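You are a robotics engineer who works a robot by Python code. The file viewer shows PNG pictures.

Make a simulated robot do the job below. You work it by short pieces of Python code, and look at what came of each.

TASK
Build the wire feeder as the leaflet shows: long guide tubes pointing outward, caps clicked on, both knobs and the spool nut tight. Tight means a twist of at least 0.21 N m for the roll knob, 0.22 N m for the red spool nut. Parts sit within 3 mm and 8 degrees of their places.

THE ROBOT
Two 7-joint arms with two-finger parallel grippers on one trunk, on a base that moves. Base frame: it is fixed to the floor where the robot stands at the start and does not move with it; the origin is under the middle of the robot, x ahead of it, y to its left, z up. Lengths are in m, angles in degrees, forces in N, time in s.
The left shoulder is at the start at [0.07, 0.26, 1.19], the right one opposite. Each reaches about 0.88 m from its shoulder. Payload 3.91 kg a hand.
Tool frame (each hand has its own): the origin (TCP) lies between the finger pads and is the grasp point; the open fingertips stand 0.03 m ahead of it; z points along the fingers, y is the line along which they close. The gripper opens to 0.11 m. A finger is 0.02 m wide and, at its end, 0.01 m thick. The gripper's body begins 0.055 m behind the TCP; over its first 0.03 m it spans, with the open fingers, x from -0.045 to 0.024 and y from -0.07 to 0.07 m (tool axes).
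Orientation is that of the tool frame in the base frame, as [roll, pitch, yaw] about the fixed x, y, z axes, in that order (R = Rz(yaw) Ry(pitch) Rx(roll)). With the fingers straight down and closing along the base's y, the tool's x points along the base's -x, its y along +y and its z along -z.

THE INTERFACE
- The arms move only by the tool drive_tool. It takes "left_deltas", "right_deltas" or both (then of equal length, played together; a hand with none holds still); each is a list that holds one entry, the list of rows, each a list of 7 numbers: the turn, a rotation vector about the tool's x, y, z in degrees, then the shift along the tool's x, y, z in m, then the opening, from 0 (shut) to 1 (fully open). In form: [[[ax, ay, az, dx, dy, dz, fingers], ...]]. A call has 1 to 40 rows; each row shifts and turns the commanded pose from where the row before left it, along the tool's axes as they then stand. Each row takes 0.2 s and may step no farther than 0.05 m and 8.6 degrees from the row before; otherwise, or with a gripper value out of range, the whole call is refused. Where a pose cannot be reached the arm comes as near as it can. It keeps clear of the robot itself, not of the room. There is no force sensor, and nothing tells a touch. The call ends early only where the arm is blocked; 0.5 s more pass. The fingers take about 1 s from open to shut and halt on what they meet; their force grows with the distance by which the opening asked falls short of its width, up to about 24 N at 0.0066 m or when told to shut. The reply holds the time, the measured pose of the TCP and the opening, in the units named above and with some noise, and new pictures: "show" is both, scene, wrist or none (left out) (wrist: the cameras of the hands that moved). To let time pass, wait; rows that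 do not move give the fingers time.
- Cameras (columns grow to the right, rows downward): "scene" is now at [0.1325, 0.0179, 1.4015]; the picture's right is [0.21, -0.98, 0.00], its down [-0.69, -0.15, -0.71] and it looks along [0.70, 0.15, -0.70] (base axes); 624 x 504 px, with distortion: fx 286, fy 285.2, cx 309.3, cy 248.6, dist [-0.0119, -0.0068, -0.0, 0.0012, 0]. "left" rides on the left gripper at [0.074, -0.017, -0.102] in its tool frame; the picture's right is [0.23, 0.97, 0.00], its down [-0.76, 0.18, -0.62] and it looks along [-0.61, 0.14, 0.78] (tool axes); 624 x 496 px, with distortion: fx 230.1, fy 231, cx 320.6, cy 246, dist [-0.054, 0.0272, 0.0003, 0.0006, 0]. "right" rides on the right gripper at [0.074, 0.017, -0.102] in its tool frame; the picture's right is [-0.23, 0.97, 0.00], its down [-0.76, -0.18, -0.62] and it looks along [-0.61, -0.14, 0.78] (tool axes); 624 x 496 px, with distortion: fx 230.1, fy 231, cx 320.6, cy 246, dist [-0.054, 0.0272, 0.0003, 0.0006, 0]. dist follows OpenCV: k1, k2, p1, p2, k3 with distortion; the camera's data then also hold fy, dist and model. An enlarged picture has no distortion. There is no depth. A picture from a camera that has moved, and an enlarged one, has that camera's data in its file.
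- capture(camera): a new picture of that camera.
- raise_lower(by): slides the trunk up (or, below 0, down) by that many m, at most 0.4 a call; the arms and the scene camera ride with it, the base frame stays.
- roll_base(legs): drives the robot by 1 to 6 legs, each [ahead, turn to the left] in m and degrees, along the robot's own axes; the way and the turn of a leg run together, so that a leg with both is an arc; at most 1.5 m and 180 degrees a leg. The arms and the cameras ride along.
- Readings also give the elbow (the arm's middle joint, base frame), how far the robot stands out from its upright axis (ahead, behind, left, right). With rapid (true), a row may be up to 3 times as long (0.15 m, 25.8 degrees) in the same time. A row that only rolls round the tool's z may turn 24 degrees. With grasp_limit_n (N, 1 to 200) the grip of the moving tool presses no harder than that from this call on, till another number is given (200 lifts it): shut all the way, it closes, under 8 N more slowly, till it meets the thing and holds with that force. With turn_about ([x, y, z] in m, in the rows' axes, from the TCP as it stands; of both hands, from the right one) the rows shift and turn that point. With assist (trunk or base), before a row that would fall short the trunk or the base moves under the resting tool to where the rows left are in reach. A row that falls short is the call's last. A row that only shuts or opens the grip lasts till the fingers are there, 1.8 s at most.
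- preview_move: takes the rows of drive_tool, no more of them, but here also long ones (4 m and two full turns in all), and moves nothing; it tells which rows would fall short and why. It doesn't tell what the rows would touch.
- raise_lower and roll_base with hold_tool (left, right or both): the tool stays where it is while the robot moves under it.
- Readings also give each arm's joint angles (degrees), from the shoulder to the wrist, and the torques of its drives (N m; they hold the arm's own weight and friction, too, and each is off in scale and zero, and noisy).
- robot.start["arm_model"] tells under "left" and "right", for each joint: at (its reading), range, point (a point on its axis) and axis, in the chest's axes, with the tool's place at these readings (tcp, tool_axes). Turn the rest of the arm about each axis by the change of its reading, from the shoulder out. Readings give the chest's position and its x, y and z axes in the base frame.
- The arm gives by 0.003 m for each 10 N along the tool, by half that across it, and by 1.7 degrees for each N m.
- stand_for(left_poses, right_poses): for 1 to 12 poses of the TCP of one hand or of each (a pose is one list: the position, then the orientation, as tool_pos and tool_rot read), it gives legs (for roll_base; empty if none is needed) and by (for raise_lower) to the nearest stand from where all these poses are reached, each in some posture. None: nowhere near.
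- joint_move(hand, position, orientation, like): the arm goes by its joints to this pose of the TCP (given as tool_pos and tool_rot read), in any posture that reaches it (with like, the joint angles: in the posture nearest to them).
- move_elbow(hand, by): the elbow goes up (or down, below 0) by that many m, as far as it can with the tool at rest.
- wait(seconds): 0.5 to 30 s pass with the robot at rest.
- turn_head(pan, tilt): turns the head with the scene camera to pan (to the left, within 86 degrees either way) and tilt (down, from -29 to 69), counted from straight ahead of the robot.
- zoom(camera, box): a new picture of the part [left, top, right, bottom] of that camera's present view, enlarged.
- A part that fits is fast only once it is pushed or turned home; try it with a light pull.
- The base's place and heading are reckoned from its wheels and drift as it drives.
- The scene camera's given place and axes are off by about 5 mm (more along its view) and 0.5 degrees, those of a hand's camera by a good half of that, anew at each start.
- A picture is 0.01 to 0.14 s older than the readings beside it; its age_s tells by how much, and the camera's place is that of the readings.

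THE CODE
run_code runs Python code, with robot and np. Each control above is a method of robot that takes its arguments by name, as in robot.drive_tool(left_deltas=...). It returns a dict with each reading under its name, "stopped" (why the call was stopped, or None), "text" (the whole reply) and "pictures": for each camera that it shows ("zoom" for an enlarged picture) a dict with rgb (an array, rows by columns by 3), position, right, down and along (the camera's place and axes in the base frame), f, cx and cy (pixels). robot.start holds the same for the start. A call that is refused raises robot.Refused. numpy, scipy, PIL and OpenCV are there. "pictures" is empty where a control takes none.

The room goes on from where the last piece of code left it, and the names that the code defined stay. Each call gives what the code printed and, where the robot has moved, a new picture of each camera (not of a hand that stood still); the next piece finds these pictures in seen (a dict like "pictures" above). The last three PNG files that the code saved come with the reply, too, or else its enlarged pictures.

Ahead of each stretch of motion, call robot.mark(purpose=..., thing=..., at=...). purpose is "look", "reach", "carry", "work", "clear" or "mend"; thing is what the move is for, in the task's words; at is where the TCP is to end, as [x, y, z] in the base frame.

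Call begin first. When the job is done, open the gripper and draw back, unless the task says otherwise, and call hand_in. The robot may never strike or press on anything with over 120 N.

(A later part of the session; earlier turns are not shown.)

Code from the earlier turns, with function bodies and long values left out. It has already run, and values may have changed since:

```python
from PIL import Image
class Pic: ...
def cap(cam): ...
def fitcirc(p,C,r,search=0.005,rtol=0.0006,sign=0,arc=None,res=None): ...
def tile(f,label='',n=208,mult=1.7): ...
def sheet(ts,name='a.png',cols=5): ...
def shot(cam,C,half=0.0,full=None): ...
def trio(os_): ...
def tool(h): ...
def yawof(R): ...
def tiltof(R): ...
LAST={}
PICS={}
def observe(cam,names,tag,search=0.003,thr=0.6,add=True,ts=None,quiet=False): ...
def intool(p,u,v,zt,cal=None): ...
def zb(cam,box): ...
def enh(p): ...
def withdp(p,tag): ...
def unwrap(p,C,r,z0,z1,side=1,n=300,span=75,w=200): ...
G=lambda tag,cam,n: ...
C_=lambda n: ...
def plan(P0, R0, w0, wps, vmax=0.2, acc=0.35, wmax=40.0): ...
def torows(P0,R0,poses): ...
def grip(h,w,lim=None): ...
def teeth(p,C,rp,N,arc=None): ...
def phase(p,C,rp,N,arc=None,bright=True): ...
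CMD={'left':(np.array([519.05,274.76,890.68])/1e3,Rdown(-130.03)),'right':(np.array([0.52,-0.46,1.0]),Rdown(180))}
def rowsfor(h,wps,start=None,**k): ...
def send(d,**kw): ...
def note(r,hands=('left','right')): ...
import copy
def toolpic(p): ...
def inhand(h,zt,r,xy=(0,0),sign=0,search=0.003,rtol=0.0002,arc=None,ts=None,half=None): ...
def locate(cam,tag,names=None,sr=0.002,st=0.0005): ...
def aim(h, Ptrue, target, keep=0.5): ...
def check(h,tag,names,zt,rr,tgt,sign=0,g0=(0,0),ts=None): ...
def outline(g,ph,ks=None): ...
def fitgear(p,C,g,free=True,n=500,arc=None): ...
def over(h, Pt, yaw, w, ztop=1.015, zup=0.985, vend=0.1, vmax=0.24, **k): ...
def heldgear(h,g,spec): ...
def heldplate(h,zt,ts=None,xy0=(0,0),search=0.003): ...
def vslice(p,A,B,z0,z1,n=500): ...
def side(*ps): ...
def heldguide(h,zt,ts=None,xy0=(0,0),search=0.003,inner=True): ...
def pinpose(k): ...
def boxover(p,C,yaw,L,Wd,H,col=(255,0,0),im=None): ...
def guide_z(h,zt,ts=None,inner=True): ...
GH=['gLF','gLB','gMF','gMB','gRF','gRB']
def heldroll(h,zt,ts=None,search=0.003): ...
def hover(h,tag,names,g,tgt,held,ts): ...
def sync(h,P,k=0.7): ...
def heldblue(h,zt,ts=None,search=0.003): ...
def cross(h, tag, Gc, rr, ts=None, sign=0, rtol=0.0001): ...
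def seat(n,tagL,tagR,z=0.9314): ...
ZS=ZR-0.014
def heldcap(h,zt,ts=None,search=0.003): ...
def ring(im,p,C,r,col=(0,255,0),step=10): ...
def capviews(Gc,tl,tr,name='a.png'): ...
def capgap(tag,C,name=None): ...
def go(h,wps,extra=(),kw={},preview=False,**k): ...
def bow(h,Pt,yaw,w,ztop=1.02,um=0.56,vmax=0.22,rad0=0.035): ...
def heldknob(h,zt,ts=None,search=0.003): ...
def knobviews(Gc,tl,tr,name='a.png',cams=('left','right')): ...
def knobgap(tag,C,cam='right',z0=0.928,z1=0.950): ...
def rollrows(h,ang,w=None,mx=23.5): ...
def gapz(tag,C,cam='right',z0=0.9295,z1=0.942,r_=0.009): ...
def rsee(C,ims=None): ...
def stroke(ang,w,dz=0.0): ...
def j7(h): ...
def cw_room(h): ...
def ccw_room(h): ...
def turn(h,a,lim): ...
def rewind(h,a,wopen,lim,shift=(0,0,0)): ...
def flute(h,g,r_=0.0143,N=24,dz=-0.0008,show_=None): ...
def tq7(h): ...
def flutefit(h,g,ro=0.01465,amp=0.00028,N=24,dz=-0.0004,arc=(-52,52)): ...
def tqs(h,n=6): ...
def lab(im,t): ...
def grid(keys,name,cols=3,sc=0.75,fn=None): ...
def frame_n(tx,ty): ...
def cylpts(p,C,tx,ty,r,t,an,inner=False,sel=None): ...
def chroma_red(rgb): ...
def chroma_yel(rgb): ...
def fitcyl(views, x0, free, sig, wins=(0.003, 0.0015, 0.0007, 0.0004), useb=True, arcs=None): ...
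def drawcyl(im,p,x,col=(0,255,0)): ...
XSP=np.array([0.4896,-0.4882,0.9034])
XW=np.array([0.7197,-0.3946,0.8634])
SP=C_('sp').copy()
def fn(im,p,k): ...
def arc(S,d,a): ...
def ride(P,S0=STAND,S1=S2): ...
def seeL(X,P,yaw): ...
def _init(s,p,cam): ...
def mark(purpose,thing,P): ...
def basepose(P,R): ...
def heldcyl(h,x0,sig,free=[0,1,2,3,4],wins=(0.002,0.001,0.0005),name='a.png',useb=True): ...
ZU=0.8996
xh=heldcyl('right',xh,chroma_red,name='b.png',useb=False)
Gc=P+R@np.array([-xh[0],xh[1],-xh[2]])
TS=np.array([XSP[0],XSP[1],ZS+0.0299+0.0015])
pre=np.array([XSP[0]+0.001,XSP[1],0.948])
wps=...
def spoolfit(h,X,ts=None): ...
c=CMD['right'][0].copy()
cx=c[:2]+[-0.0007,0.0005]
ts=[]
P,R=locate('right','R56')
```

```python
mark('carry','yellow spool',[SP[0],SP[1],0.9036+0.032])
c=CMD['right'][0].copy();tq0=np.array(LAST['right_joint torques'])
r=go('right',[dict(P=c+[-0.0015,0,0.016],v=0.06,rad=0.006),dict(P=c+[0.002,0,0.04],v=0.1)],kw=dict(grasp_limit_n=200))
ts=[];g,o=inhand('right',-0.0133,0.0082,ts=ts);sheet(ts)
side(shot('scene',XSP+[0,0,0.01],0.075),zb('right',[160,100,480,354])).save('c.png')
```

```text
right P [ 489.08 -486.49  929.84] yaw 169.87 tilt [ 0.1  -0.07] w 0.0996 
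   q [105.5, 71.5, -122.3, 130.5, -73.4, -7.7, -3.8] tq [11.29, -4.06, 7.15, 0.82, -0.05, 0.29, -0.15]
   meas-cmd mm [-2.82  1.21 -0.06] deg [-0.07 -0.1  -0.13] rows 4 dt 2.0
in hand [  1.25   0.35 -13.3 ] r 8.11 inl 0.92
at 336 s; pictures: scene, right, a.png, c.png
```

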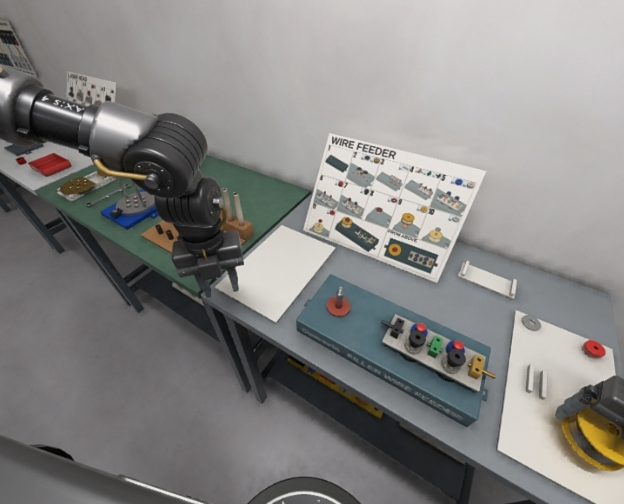

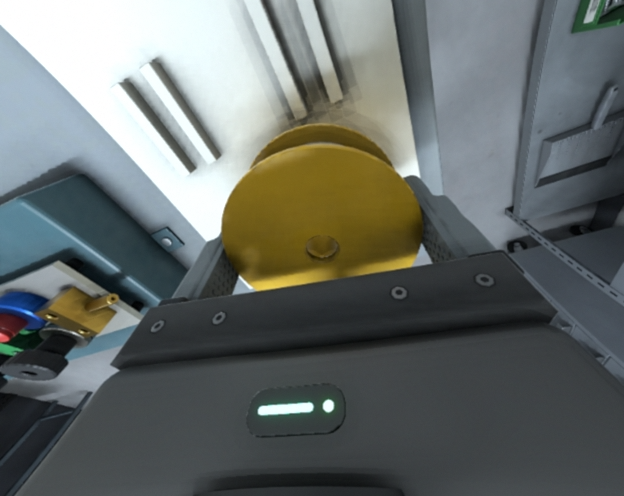

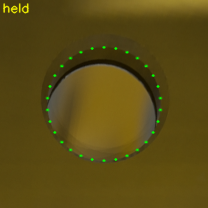

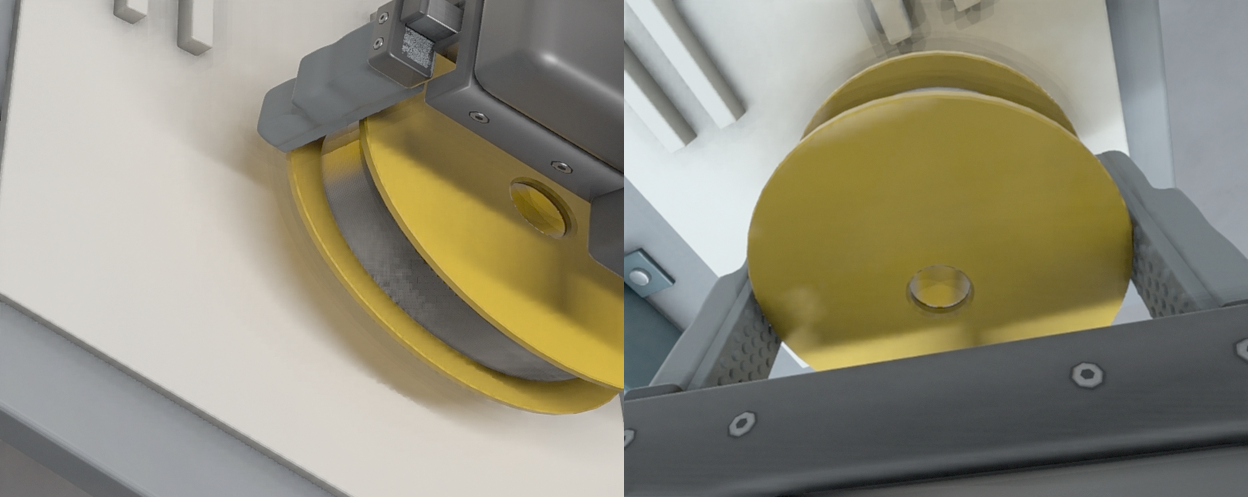

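```python
H=np.array([0.4942,0.0036,SP[2]+0.005+0.0322])
wps=[dict(P=[0.515,-0.47,1.025],rad=0.05,v=0.16),dict(P=[0.535,-0.25,1.025],rad=0.1),dict(P=[H[0],H[1],1.025],rad=0.015),dict(P=H,v=0.07)]
r=go('right',wps,vmax=0.2,kw=dict(grasp_limit_n=200))
ts=[];observe('right',GH,'R57',search=0.004,ts=ts);P,R=locate('right','R57');print(np.round(P*1e3,2),np.round((P-CMD['right'][0])*1e3,2),tiltof(R))
g1,o=inhand('right',-0.0129,0.0091,ts=ts,rtol=0.0002,search=0.002)
g2,o=inhand('right',-0.0125,0.05,ts=ts,rtol=0.0003,search=0.002,arc=np.r_[100:261:3],half=0.055)
g3,o=inhand('right',0.0305,0.05,ts=ts,rtol=0.0003,search=0.002,arc=np.r_[130:231:2],half=0.055)
sheet(ts,'a.png',5)
side(shot('left',SP,0.07),shot('scene',SP,0.07)).save('c.png')
```

```text
right P [ 490.97    2.05 1009.36] yaw 169.85 tilt [ 0.2  -0.18] w 0.0996 
   q [106.8, -6.7, -111.8, 83.1, -68.4, 19.2, 29.9] tq [24.44, 4.65, 7.08, -3.67, -0.05, 0.34, -0.24]
   meas-cmd mm [-3.23 -1.55  0.4 ] deg [-0.18 -0.2  -0.15] rows 19 dt 4.9
gLF right [ 482.64 -131.02  937.34] d [-1.22 -0.49] r 3.63 inl 0.75 
gLB right [ 504.56 -131.    937.36] d [-1.3 -0.5] r 3.64 inl 0.88 
locate right R57 deg [ 0.02 -0.04  0.02] mm [ 1.06  0.38 -0.07] {'gLF': 0.04, 'gLB': 0.06}
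[ 492.09    2.43 1009.26] [-2.11 -1.17  0.3 ] [ 0.2409 -0.1664]
in hand [  0.16   0.09 -12.9 ] r 9.22 inl 0.85
in hand [ -0.6   -0.01 -12.5 ] r 50.34 inl 0.52
in hand [ 1.18  0.1  30.5 ] r 49.32 inl 0.84
at 341 s; pictures: scene, right, a.png, c.png
```

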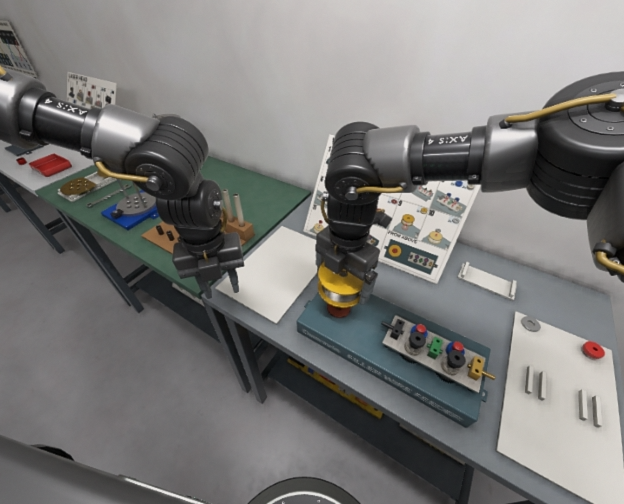

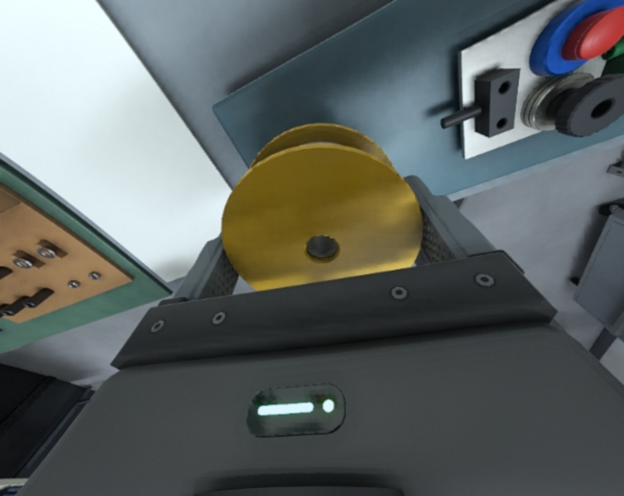

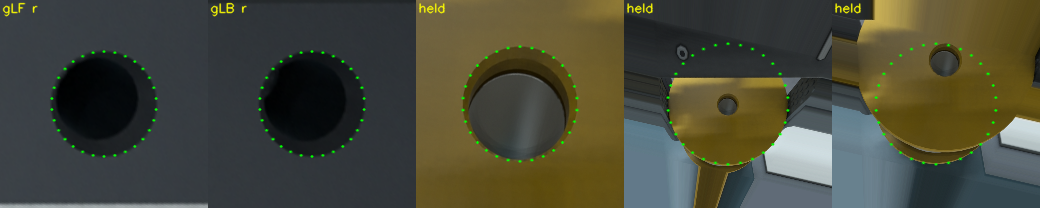

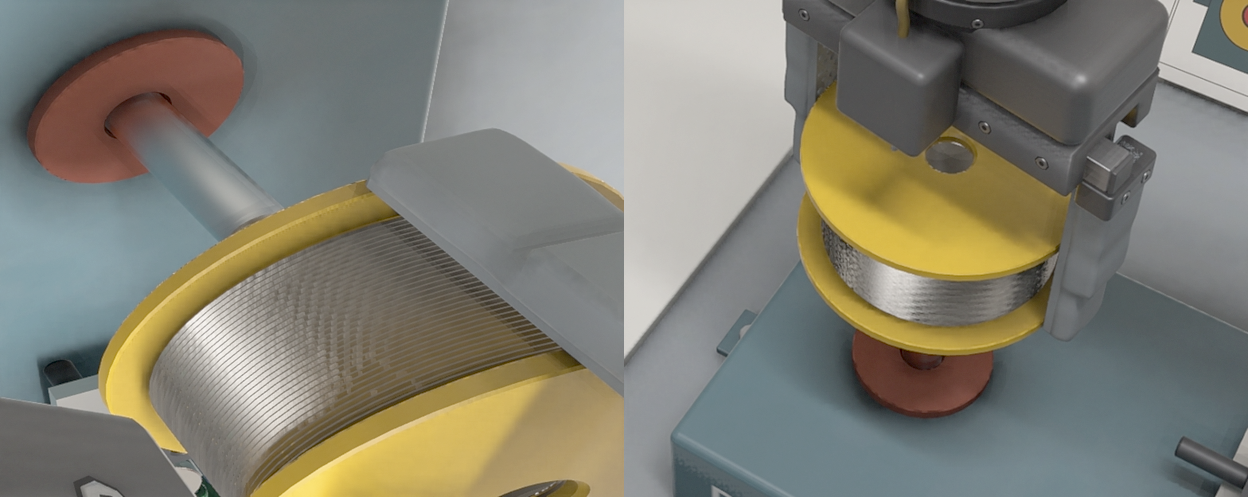

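```python
c=CMD['right'][0].copy();cx=c[:2]+[0.001,0.001]
r=go('right',[dict(P=[*cx,c[2]-0.004],v=0.04,rad=0.002),dict(P=[*cx,0.9565+0.0322],v=0.05)],kw=dict(grasp_limit_n=200))
ts=[];observe('right',GH,'R58',search=0.004,ts=ts);P,R=locate('right','R58');print(np.round(P*1e3,2),np.round((P-CMD['right'][0])*1e3,2),tiltof(R))
g1,o=inhand('right',-0.0129,0.0091,ts=ts,rtol=0.0002,search=0.002)
Gt=P+R@g1;print('top',np.round(Gt*1e3,2),'bottom',np.round((P+R@(g1+[0,0,0.045]))*1e3,2))
observe('scene',GH+['nut'],'S14',search=0.004,quiet=True);locate('scene','S14')
f=fitcirc(withdp(shot('scene',Gt,0.012),'S14'),Gt,0.0091,search=0.002,rtol=0.0002);print('scene',np.round(f['C']*1e3,2),f['r'],f['inl']);ts.append(tile(f))
sheet(ts,'a.png',5)
```

```text
right P [493.16   4.52 989.91] yaw 169.80 tilt [ 0.11 -0.11] w 0.0996 
   q [104.5, -7.2, -113.0, 81.9, -67.4, 17.5, 29.4] tq [23.68, 4.18, 7.59, -3.13, -0.09, 0.33, -0.2]
   meas-cmd mm [-2.04 -0.08  1.21] deg [-0.11 -0.11 -0.2 ] rows 3 dt 1.0
gLF right [ 482.49 -131.25  937.34] d [-1.37 -0.72] r 3.63 inl 0.82 
gLB right [ 504.67 -131.16  937.36] d [-1.19 -0.65] r 3.68 inl 0.76 
locate right R58 deg [ 0.02 -0.05  0.01] mm [ 0.77  0.08 -0.71] {'gLF': 0.04, 'gLB': 0.03}
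[494.01   4.63 989.15] [-1.19  0.03  0.45] [ 0.1575 -0.0935]
in hand [  0.15   0.1  -12.9 ] r 9.22 inl 0.85
top [ 494.11    4.53 1002.05] bottom [494.23   4.46 957.05]
locate scene S14 deg [ 0.04 -0.03  0.  ] mm [ 1.12 -0.71 -0.01] {'gRF': 0.05, 'gRB': 0.06, 'nut': 0.03}
scene [ 494.02    4.47 1002.05] 0.008698813210153464 0.4166666666666667
at 341 s; pictures: scene, right, a.png
```

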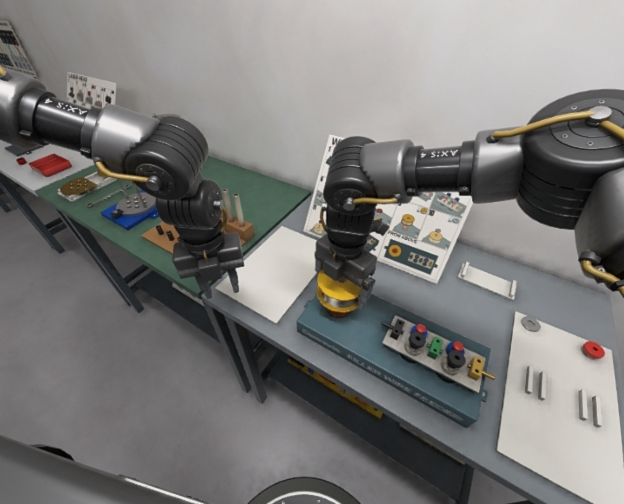

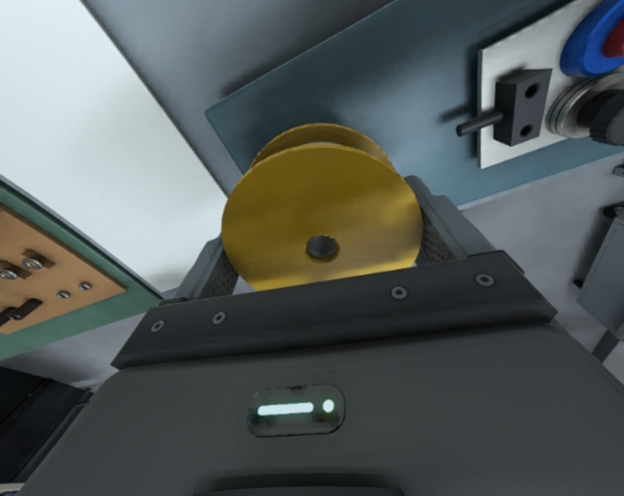

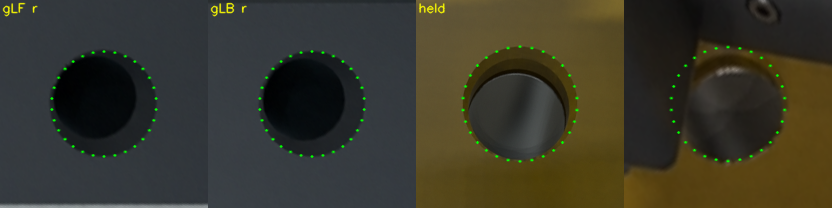

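```python
c=CMD['right'][0].copy();cx=c[:2]+[-0.00025,-0.00075]
r=go('right',[dict(P=[*cx,c[2]-0.002],v=0.02,rad=0.001),dict(P=[*cx,c[2]-0.011],v=0.022,rad=0.003),dict(P=[*cx,0.941],v=0.04,rad=0.003),dict(P=[*cx,0.9352],v=0.025)],kw=dict(grasp_limit_n=200))
ts=[];observe('right',GH+['sp'],'R59',search=0.004,ts=ts);P,R=locate('right','R59');print(np.round(P*1e3,2),np.round((P-CMD['right'][0])*1e3,2),tiltof(R))
sheet(ts,'a.png',5)
side(shot('left',[*SP[:2],0.925],0.07),shot('scene',[*SP[:2],0.925],0.07)).save('c.png')
```

```text
right P [493.96   1.93 938.02] yaw 169.86 tilt [ 0.16 -0.15] w 0.0996 
   q [99.3, -8.0, -116.1, 80.1, -64.5, 13.4, 28.6] tq [23.46, 3.23, 6.33, -2.53, -0.22, 0.35, -0.27]
   meas-cmd mm [-0.99 -1.92  2.82] deg [-0.15 -0.16 -0.14] rows 10 dt 2.2
gLF right [ 483.06 -132.93  937.34] d [-0.8  -2.39] r 3.71 inl 0.89 
sp right [496.15   1.93 971.76] d [ 2.27 -1.54] r 2.69 inl 0.28 X
locate right R59 deg [ 0.05 -0.02 -0.02] mm [-0.08  1.07 -1.04] {'gLF': 0.02}
[493.92   3.12 936.99] [-1.03 -0.73  1.79] [ 0.1803 -0.1033]
at 344 s; pictures: scene, right, a.png, c.png
```

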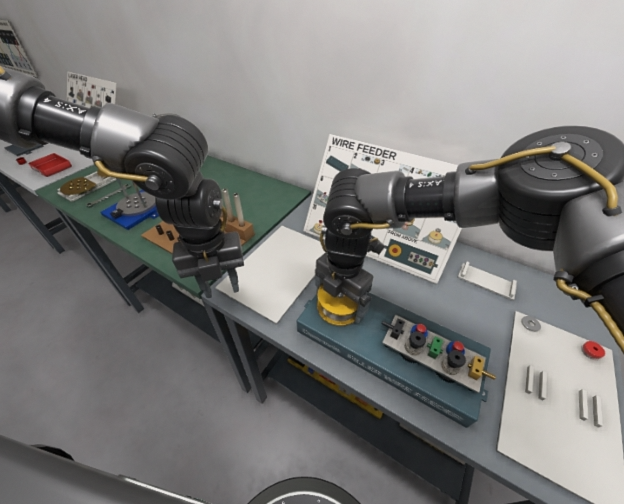

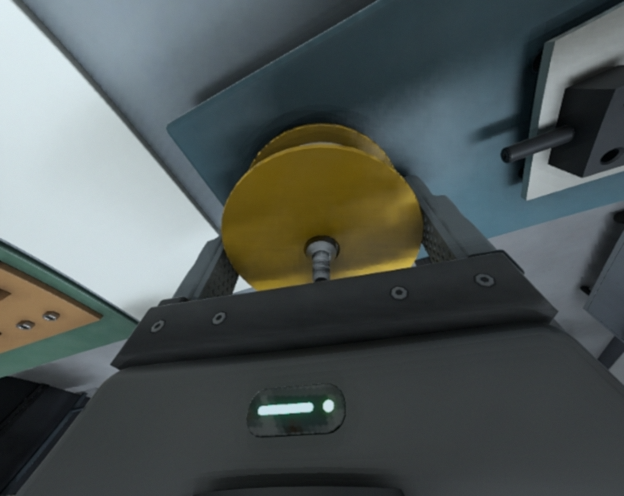

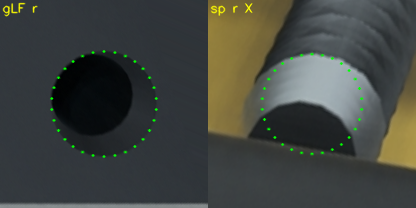

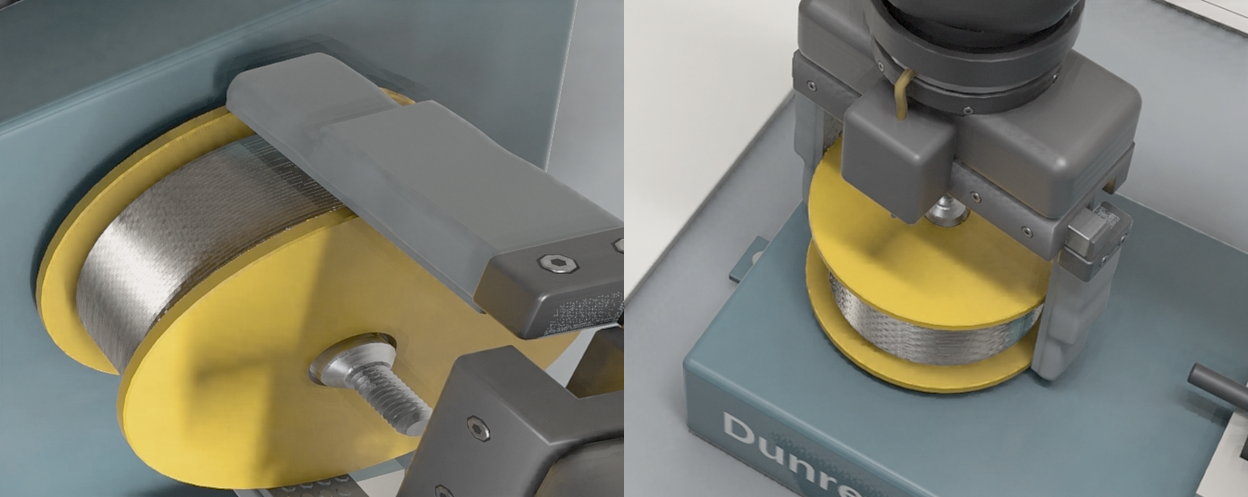

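```python
c=CMD['right'][0].copy()
mark('clear','yellow spool',[c[0],c[1],1.02])
grip('right',0.11)
TWs=np.array([XW[0],XW[1],ZS+0.0299+0.0007])
mark('reach','grey washer',TWs)
pre=TWs+[0.0015,0,0.022]
wps=[dict(P=[c[0],c[1],1.022],rad=0.018,v=0.16),dict(P=[0.63,-0.24,1.015],w=0.07,yaw=165,rad=0.1),dict(P=[pre[0],pre[1],0.965],w=0.054,yaw=160,rad=0.04),dict(P=pre,v=0.11)]
r=go('right',wps,vmax=0.24)
ts=[];p=shot('right',XW,0.026);f1=fitcirc(p,XW,0.00875,search=0.004,rtol=0.0002);f2=fitcirc(p,XW,0.0194,search=0.004,rtol=0.0004);ts+=[tile(f1,n=300),tile(f2,mult=1.2,n=300)]
print([(np.round(f['C']*1e3,2),round(f['r']*1e3,2),round(f['inl'],2)) for f in(f1,f2)])
observe('right',['nut','washer','gRB','gRF'],'R60',search=0.004,ts=None);P,R=locate('right','R60');print(np.round(P*1e3,2),np.round((P-CMD['right'][0])*1e3,2),tiltof(R));sheet(ts)
observe('left',['sp','gLF','gLB'],'L69',search=0.004,quiet=True);locate('left','L69');observe('scene',GH+['nut','sp'],'S15',search=0.004,quiet=True);locate('scene','S15')
Ct=np.r_[SP[:2],0.9486];pl=withdp(shot('left',Ct-[0,0,0.02],0.07),'L69');ps=withdp(shot('scene',Ct-[0,0,0.02],0.07),'S15')
fs=[fitcirc(q,Ct,0.0497,search=0.003,rtol=0.0004) for q in(pl,ps)];print([(np.round(f['C']*1e3,2),round(f['r']*1e3,2),round(f['inl'],2)) for f in fs],trio(fs))
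ims=[]
for q in(pl,ps):
    im=enh(q).copy();ring(im,q,Ct,0.0497,step=5);ring(im,q,[*SP[:2],0.9036],0.05,(255,0,0),5);ims.append(im[:497])
Image.fromarray(np.hstack(ims)).save('c.png')
```

```text
right P [492.42   4.11 936.75] yaw 169.86 tilt [ 0.17 -0.07] w 0.1098 
   q [99.1, -8.1, -116.2, 79.9, -64.5, 13.4, 28.6] tq [19.42, 1.65, 4.62, -2.23, -0.04, 0.45, -0.25]
   meas-cmd mm [-2.53  0.26  1.55] deg [-0.07 -0.17 -0.14] rows 1 dt 0.8
right P [ 720.3  -395.84  910.54] yaw 159.94 tilt [ 0.3  -0.18] w 0.0547 
   q [98.5, 38.3, -126.9, 71.8, -61.5, 15.6, -15.0] tq [19.75, -0.89, 4.18, -2.77, -0.06, 0.42, -0.3]
   meas-cmd mm [-0.9  -1.24 -0.42] deg [-0.18 -0.3  -0.06] rows 18 dt 4.6
[(array([ 718.85, -395.34,  863.4 ]), np.float64(8.69), np.float64(1.0)), (array([ 718.87, -395.33,  863.4 ]), np.float64(19.42), np.float64(0.94))]
nut right [ 709.58 -515.1   876.6 ] d [-0.62  0.7 ] r 4.28 inl 0.96 
washer right [ 718.85 -395.33  863.4 ] d [-0.85 -0.73] r 8.70 inl 1.00 
gRB right [ 504.   -285.11  937.34] d [-1.62 -1.93] r 3.50 inl 0.32 X
gRF right [ 487.41 -279.41  937.33] d [3.84 3.86] r 3.58 inl 0.31 X
locate right R60 deg [-0.01 -0.02 -0.01] mm [1.45 0.28 1.64] {'nut': 0.03, 'washer': 0.03}
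[ 721.8  -395.56  912.15] [ 0.6  -0.96  1.2 ] [ 0.3226 -0.1897]
locate left L69 deg [ 0.05 -0.01  0.08] mm [ 0.68  0.41 -0.36] {'gLF': 0.01, 'gLB': 0.02}
locate scene S15 deg [ 0.1  -0.09 -0.03] mm [ 0.79 -1.05 -0.55] {'gRF': 0.06, 'gRB': 0.08, 'nut': 0.05, 'sp': 0.06}
[(array([494.91,   0.33, 948.6 ]), np.float64(50.45), np.float64(0.9)), (array([495.38,   3.38, 948.6 ]), np.float64(50.19), np.float64(0.97))] (array([0.4939, 0.0029, 0.9503]), array([0.1782, 0.1782]))
at 349 s; pictures: scene, right, a.png, c.png
```

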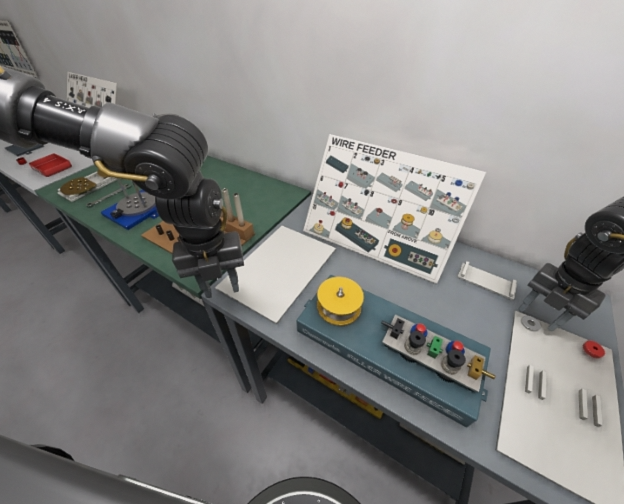

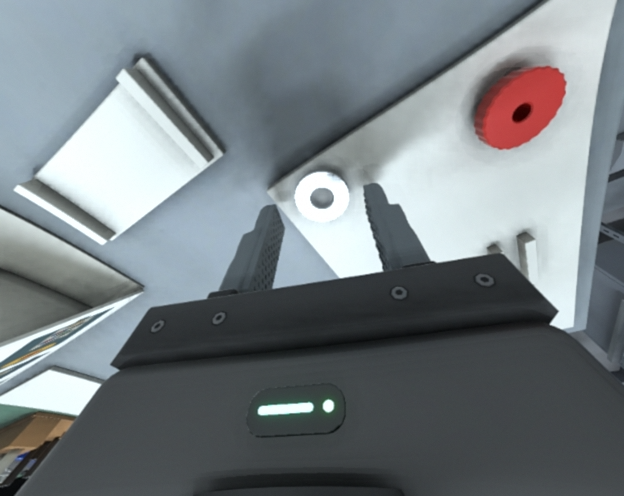

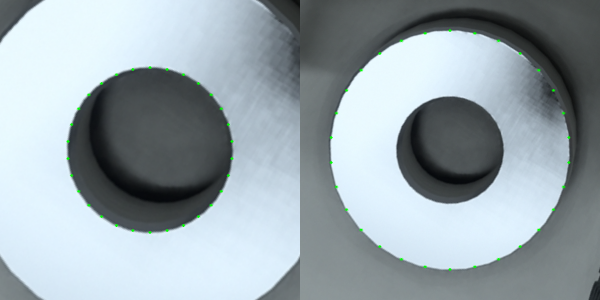

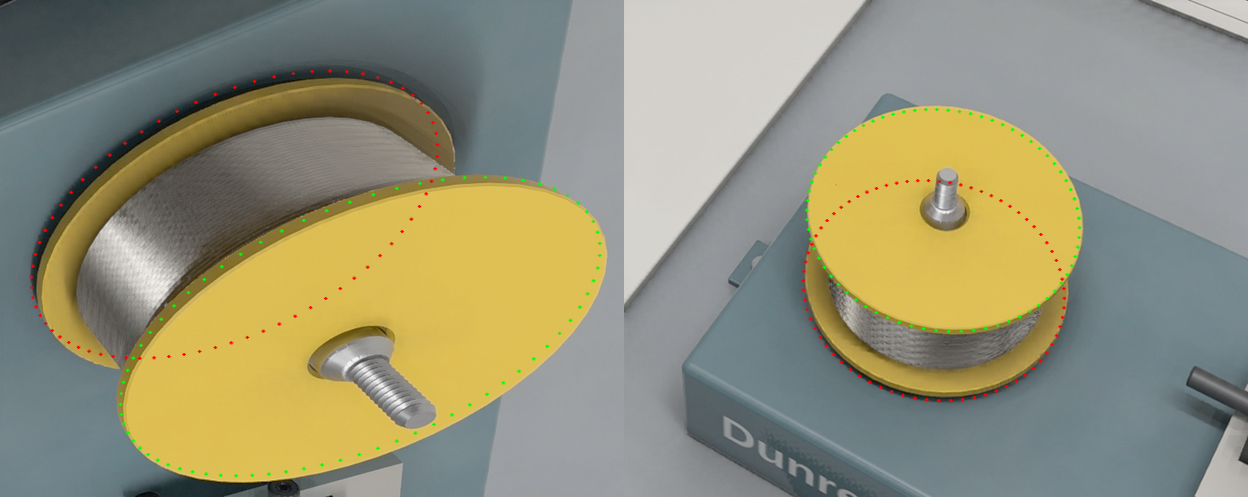

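```python
import os,glob
print(os.getcwd());fl=sorted(glob.glob('*zoom*.png'));print(len(fl),fl[-5:])
print([d for d in os.listdir('.') if os.path.isdir(d)][:10],os.listdir('.')[:20])
PICS['L69','left','spool']=pl;PICS['S15','scene','spool']=ps
```

```text
/workdir/runs/start0
0 []
['.link', '.shown', 'pics'] ['now.json', '.link', '.new', 'a.png', '.mark', 'c.png', '.shown', 'z1.png', 'printed.txt', 'pics', 'b.png']
at 349 s; pictures: none, as the robot has not moved
```

```python
fl=sorted(glob.glob('pics/*.png'));print(len(fl),[os.path.basename(f) for f in fl[-130:]])
im=Image.open([f for f in fl if 'zoom' in f][-1]);print(im.info)
```

```text
2577 ['869_right.png', '870_zoom.png', '871_left.png', '871_right.png', '871_scene.png', '872_right.png', '873_zoom.png', '875_left.png', '876_right.png', '877_right.png', '878_right.png', '879_zoom.png', '880_right.png', '881_zoom.png', '883_left.png', '884_right.png', '885_right.png', '886_right.png', '887_zoom.png', '888_right.png', '889_zoom.png', '890_right.png', '891_zoom.png', '892_right.png', '893_zoom.png', '895_left.png', '896_right.png', '897_right.png', '898_zoom.png', '899_right.png', '900_zoom.png', '901_right.png', '902_zoom.png', '903_zoom.png', '904_zoom.png', '905_zoom.png', '906_right.png', '907_left.png', '908_zoom.png', '909_zoom.png', '910_zoom.png', '911_zoom.png', '912_zoom.png', '913_left.png', '914_left.png', '915_zoom.png', '916_right.png', '917_zoom.png', '918_left.png', '918_right.png', '918_scene.png', '920_left.png', '921_right.png', '922_right.png', '923_zoom.png', '924_zoom.png', '925_zoom.png', '926_right.png', '927_right.png', '928_zoom.png', '929_right.png', '930_zoom.png', '931_left.png', '932_zoom.png', '933_right.png', '934_zoom.png', '935_left.png', '935_right.png', '935_scene.png', '937_left.png',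 '938_right.png', '940_left.png', '941_right.png', '942_right.png', '943_right.png', '944_zoom.png', '945_right.png', '946_zoom.png', '947_right.png', '948_zoom.png', '949_right.png', '950_zoom.png', '951_zoom.png', '952_right.png', '953_zoom.png', '954_left.png', '954_right.png', '954_scene.png', '955_right.png', '956_zoom.png', '957_right.png', '958_zoom.png', '960_left.png', '961_right.png', '962_right.png', '963_right.png', '964_zoom.png', '965_right.png', '966_zoom.png', '968_left.png', '969_right.png', '970_right.png', '971_right.png', '972_zoom.png', '973_right.png', '974_zoom.png', '975_right.png', '976_zoom.png', '977_right.png', '978_zoom.png', '980_left.png', '981_right.png', '982_right.png', '983_zoom.png', '984_right.png', '985_zoom.png', '986_right.png', '987_zoom.png', '988_zoom.png', '989_right.png', '990_scene.png', '991_zoom.png', '992_zoom.png', '993_zoom.png', '994_zoom.png', '995_scene.png', '996_scene.png', '997_zoom.png', '998_right.png', '999_zoom.png']
{}
at 349 s; pictures: none, as the robot has not moved
```

```python
fl=sorted(glob.glob('pics/*'),key=lambda f:int(os.path.basename(f).split('_')[0]) if os.path.basename(f)[0].isdigit() else -1)
zs=[f for f in fl if f.endswith('zoom.png')][-90:]
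ims=[lab(np.array(Image.open(f).convert('RGB').resize((156,124))),os.path.basename(f)[:4]) for f in zs];sheet(ims,'a.png',10)
print(set(os.path.splitext(f)[1] for f in fl),[os.path.basename(f) for f in fl[-6:]])
```

```text
{'.json', '.png'} ['2575_scene.json', '2575_scene.png', '2575_left.png', '2575_right.png', '2575_right.json', '2575_left.json']
at 349 s; pictures: a.png
```

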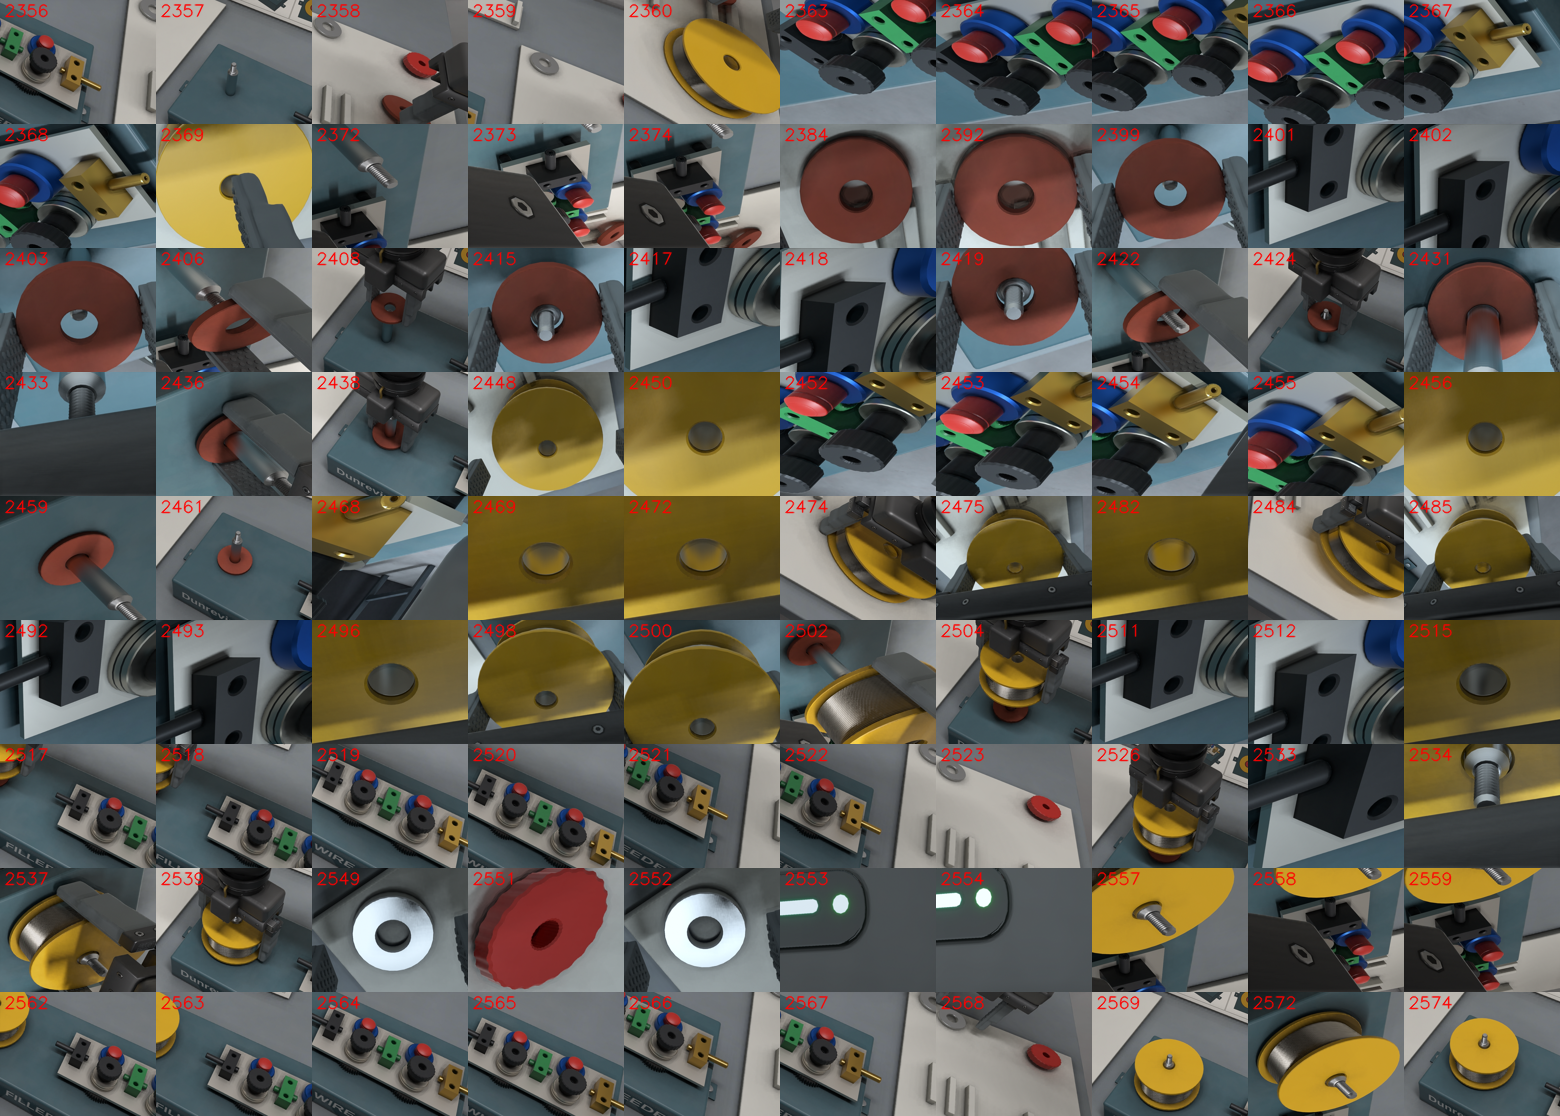

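```python
import json
def loadpic(n,cam):
    d=json.load(open('pics/%d_zoom.json'%n));d['rgb']=np.array(Image.open('pics/%d_zoom.png'%n).convert('RGB'));return Pic(d,cam)
def pin(p,X=None,r_=0.003):
    X=SP if X is None else X
    f=fitcirc(p,X,r_,search=0.004,rtol=0.0001,sign=-1);q=copy.copy(p);q.t0=p.t0+(X-f['C']);print('pin',np.round((X-f['C'])*1e3,2),round(f['r']*1e3,2),round(f['inl'],2));return q
try:
    a=pin(loadpic(2459,'left'));b=pin(loadpic(2461,'scene'))
    xq=fitcyl([a,b],[SP[0],SP[1],0.9045,0,0,0.02691,0.00802,0.00414],[0,1,2],chroma_red,useb=False)
    xq=fitcyl([a,b],xq,[0,1,2,3,4,5,7],chroma_red,useb=False,wins=(0.001,0.0005))
    ims=[]
    for q in(a,b): im=enh(q).copy();drawcyl(im,q,xq);ims.append(im[:497])
    Image.fromarray(np.hstack(ims)).save('a.png')
except Exception as e: print(repr(e),json.load(open('pics/2459_zoom.json')))
a2=pin(pl);b2=pin(ps)
for z in(0.9496,0.9506):
    fs=[fitcirc(q,[*SP[:2],z],0.0495,search=0.003,rtol=0.0004) for q in(a2,b2)];print([(np.round(f['C']*1e3,2),round(f['r']*1e3,2),round(f['inl'],2)) for f in fs],trio(fs))
Image.fromarray(np.hstack([unwrap(a2,np.r_[SP[:2],0],0.05,0.895,0.956,n=610,span=60,w=400),unwrap(a,np.r_[SP[:2],0],0.027,0.895,0.956,n=610,span=60,w=300),unwrap(a,np.r_[SP[:2],0],0.0078,0.895,0.956,n=610,span=70,w=200),unwrap(a2,np.r_[SP[:2],0],0.0078,0.895,0.956,n=610,span=70,w=200)])).save('b.png')
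```

```text
pin [ 2.64 -1.14  0.  ] 2.93 0.17
pin [ 1.57 -0.36  0.  ] 3.02 1.0
C [494.48   3.45 904.44] tilt deg [0. 0.] ro,ri,t [26.91  8.02  4.14] [(9, 0.09), (80, 0.09)]
C [494.57   3.49 903.95] tilt deg [-0.65 -0.15] ro,ri,t [26.96  8.02  3.48] [(14, 0.16), (82, 0.09)]
pin [-4.    3.81  0.  ] 2.76 0.31
pin [-0.11  0.    0.  ] 2.85 0.67
[(array([490.24,   5.69, 949.6 ]), np.float64(50.14), np.float64(0.96)), (array([494.57,   3.1 , 949.6 ]), np.float64(50.09), np.float64(0.97))] (array([0.4929, 0.003 , 0.9489]), array([1.788, 1.788]))
[(array([489.84,   6.73, 950.6 ]), np.float64(49.44), np.float64(0.51)), (array([493.87,   2.83, 950.6 ]), np.float64(49.99), np.float64(0.97))] (array([0.4928, 0.003 , 0.9491]), array([1.6696, 1.6696]))
at 349 s; pictures: a.png, b.png
```

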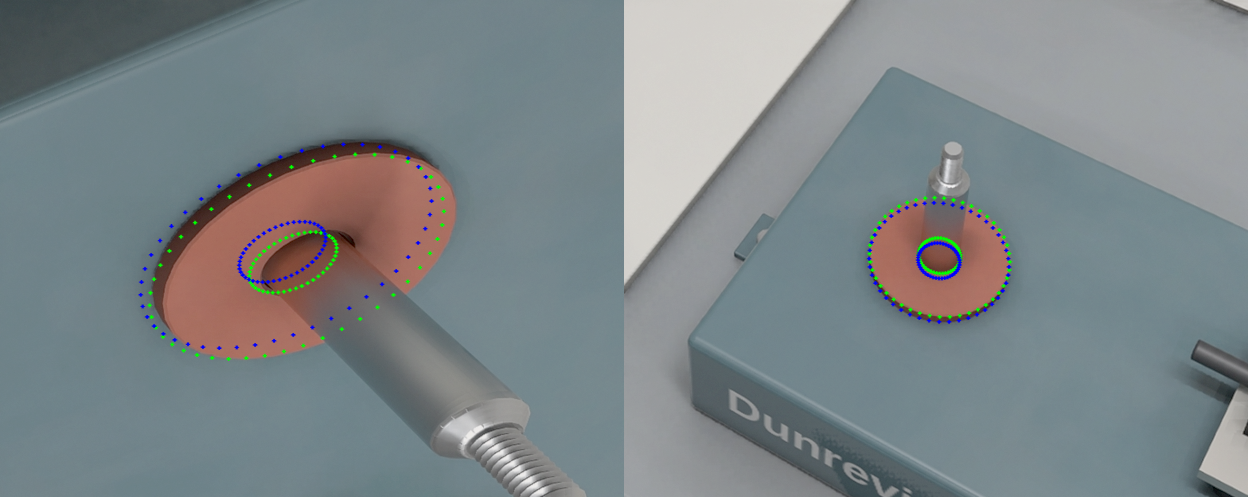

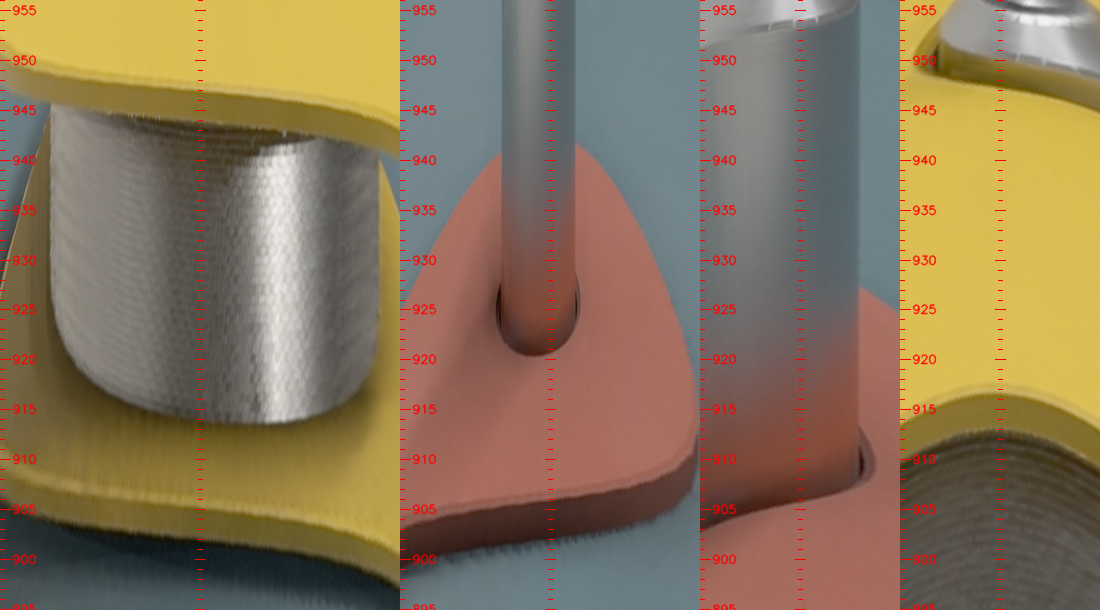

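```python
d_=json.load(open('pics/2458_left.json'));d_['rgb']=np.zeros((496,624,3));f0=Pic(d_,'left');f1_=withdp(cap('left'),'L69')
a=loadpic(2459,'left');a.R0=f1_.R0@f0.R0.T@a.R0;a.t0=f1_.t0.copy()
xq=fitcyl([a,b],[SP[0],SP[1],0.905,0,0,0.02691,0.00802,0.00414],[0,1,2],chroma_red,useb=False)
Image.fromarray(np.hstack([unwrap(pl,np.r_[SP[:2],0],0.05,0.895,0.956,n=610,span=60,w=400),unwrap(a,np.r_[SP[:2],0],0.027,0.895,0.956,n=610,span=60,w=300),unwrap(a,np.r_[SP[:2],0],0.0078,0.895,0.956,n=610,span=70,w=200),unwrap(pl,np.r_[SP[:2],0],0.0078,0.895,0.956,n=610,span=70,w=200)])).save('b.png')
```

```text
C [493.97   3.2  905.21] tilt deg [0. 0.] ro,ri,t [26.91  8.02  4.14] [(81, 0.12), (80, 0.11)]
at 349 s; pictures: b.png
```

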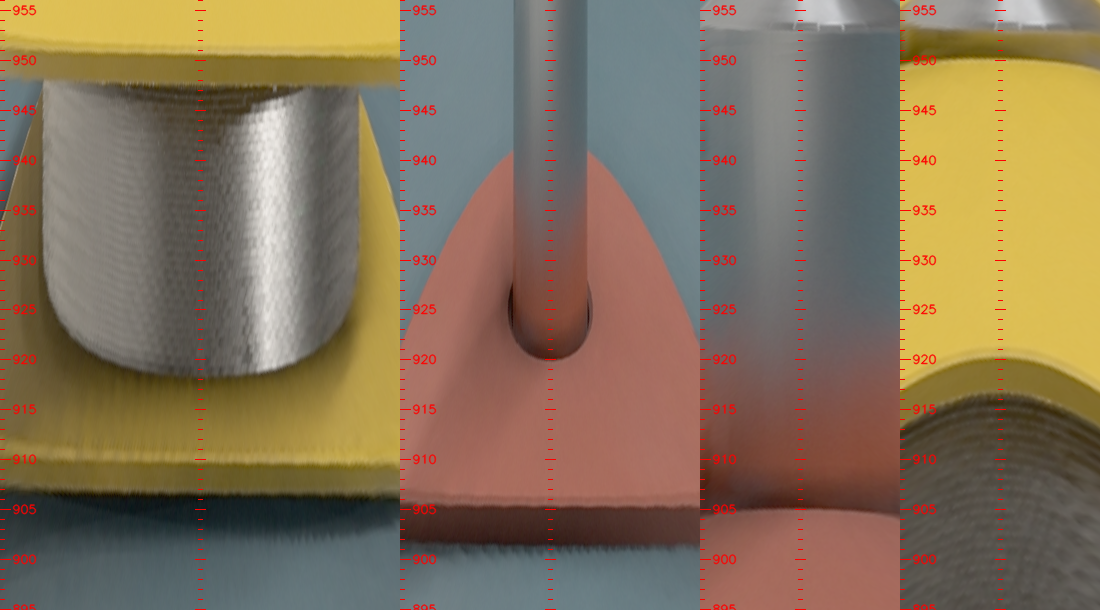

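```python
ZU=0.9013;ZSP=0.9506
c=CMD['right'][0].copy()
r=go('right',[dict(P=[c[0]-0.0015,c[1]+0.0007,0.8883],w=0.050,v=0.05)],extra=[[0,0,0,0,0,0,0]],kw=dict(grasp_limit_n=15))
ts=[];observe('right',['nut','washer'],'R61',search=0.004);P,R=locate('right','R61');print(np.round(P*1e3,2),np.round((P-CMD['right'][0])*1e3,2),tiltof(R))
g,o=inhand('right',0.0255,0.00875,ts=ts,rtol=0.0002);g2,o=inhand('right',0.0255,0.0195,ts=ts,rtol=0.0003);sheet(ts)
side(shot('scene',XW,0.04),shot('right',XW,0.035)).save('c.png')
```

```text
right P [ 718.33 -395.04  890.17] yaw 159.94 tilt [ 0.14 -0.24] w 0.0385 
   q [95.9, 37.9, -126.6, 70.8, -59.8, 14.6, -15.0] tq [19.55, -0.54, 3.77, -2.53, -0.13, 0.47, -0.29]
   meas-cmd mm [-1.37 -1.14  1.87] deg [-0.24 -0.14 -0.06] rows 5 dt 2.4
nut right [ 709.14 -516.12  876.6 ] d [-1.06 -0.32] r 4.34 inl 0.86 
washer right [ 717.99 -394.91  863.4 ] d [-1.71 -0.31] r 8.82 inl 0.97 
locate right R61 deg [-0.08 -0.05 -0.17] mm [1.34 0.35 0.02] {'nut': 0.07, 'washer': 0.09}
[ 719.87 -394.65  890.08] [ 0.17 -0.75  1.78] [ 0.189  -0.3198]
in hand [ 0.25  0.1  25.5 ] r 8.75 inl 0.97
in hand [ 0.24  0.07 25.5 ] r 19.46 inl 0.81
at 352 s; pictures: scene, right, a.png, c.png
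```

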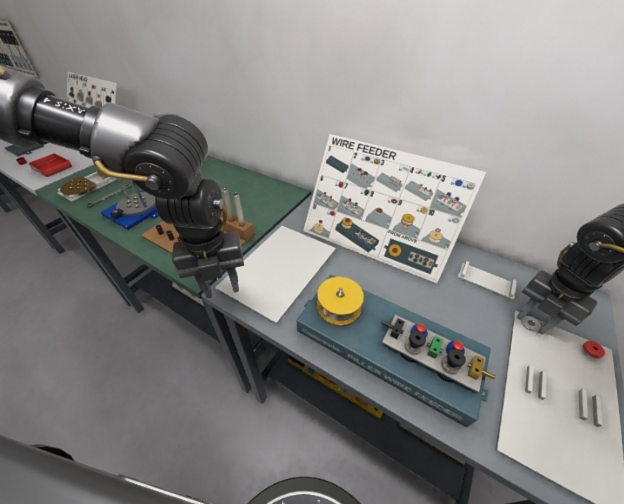

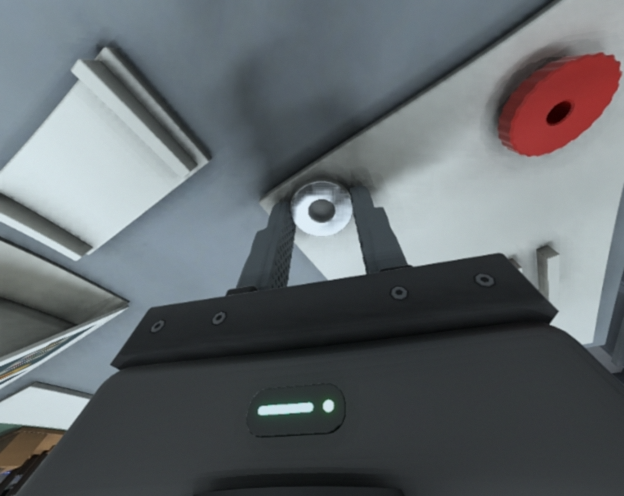

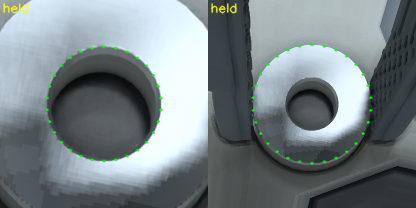

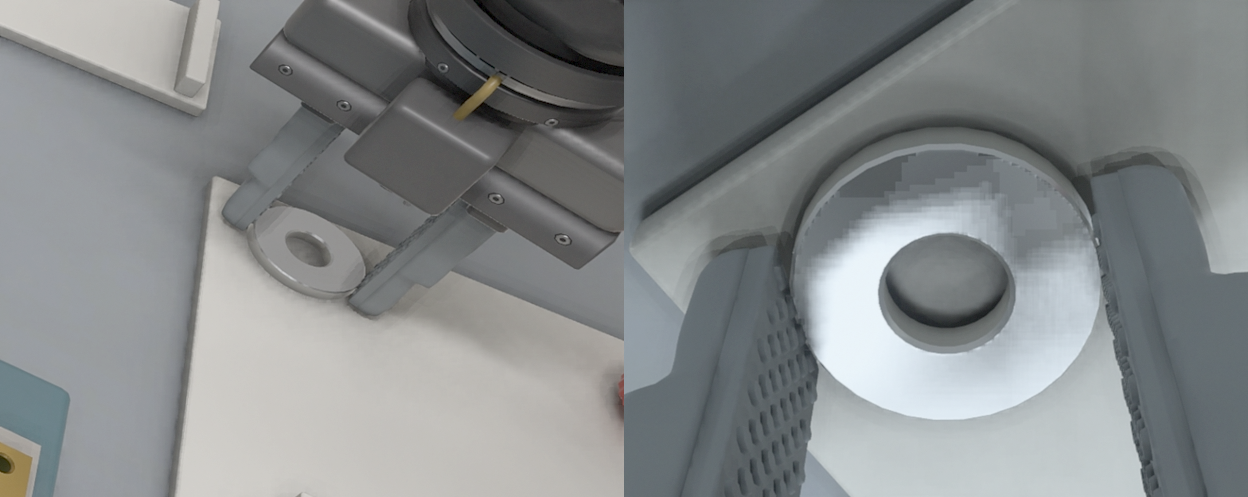

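```python
gW=np.array([0.00035,0.0001,0.0257])
mark('carry','grey washer',[SP[0],SP[1],ZSP+0.0307])
c=CMD['right'][0].copy();H=np.array([0.4947,0.0038,0.9585+0.0307])
wps=[dict(P=c+[0,0,0.03],v=0.12,rad=0.015),dict(P=[0.69,-0.345,1.015],rad=0.07),dict(P=[H[0],H[1],1.03],yaw=170,rad=0.018),dict(P=[H[0],H[1],1.008],v=0.07,rad=0.005),dict(P=H,v=0.05)]
r=go('right',wps,vmax=0.24,kw=dict(grasp_limit_n=15))
def heldwash(h,zt,ts=None): return inhand(h,zt,0.0195,ts=ts,rtol=0.0002)[0]
ts=[];P,R,g,d=hover('right','R62',['gLF','gLB','sp'],gW,SP,heldwash,ts);sheet(ts)
side(shot('left',SP-[0,0,0.015],0.04),shot('right',SP-[0,0,0.01],0.03)).save('c.png')
```

```text
right P [493.12   2.05 990.06] yaw 170.21 tilt [0.3  0.07] w 0.0385 
   q [103.7, -6.5, -111.4, 81.9, -69.0, 16.3, 28.3] tq [19.65, 2.61, 4.71, -2.1, -0.05, 0.38, -0.18]
   meas-cmd mm [-1.58 -1.75  0.86] deg [ 0.07 -0.3   0.21] rows 19 dt 4.3
locate right R62 deg [ 0.02 -0.05  0.01] mm [ 1.    0.3  -0.57] {'gLF': 0.04, 'gLB': 0.03}
in hand [ 0.11  0.04 25.7 ] r 19.50 inl 0.88
part top [494.47   2.36 963.74] target-part [-0.59  1.11] true-cmd [-0.49 -1.42  0.24] tilt [0.36 0.09]
at 356 s; pictures: scene, right, a.png, c.png
```

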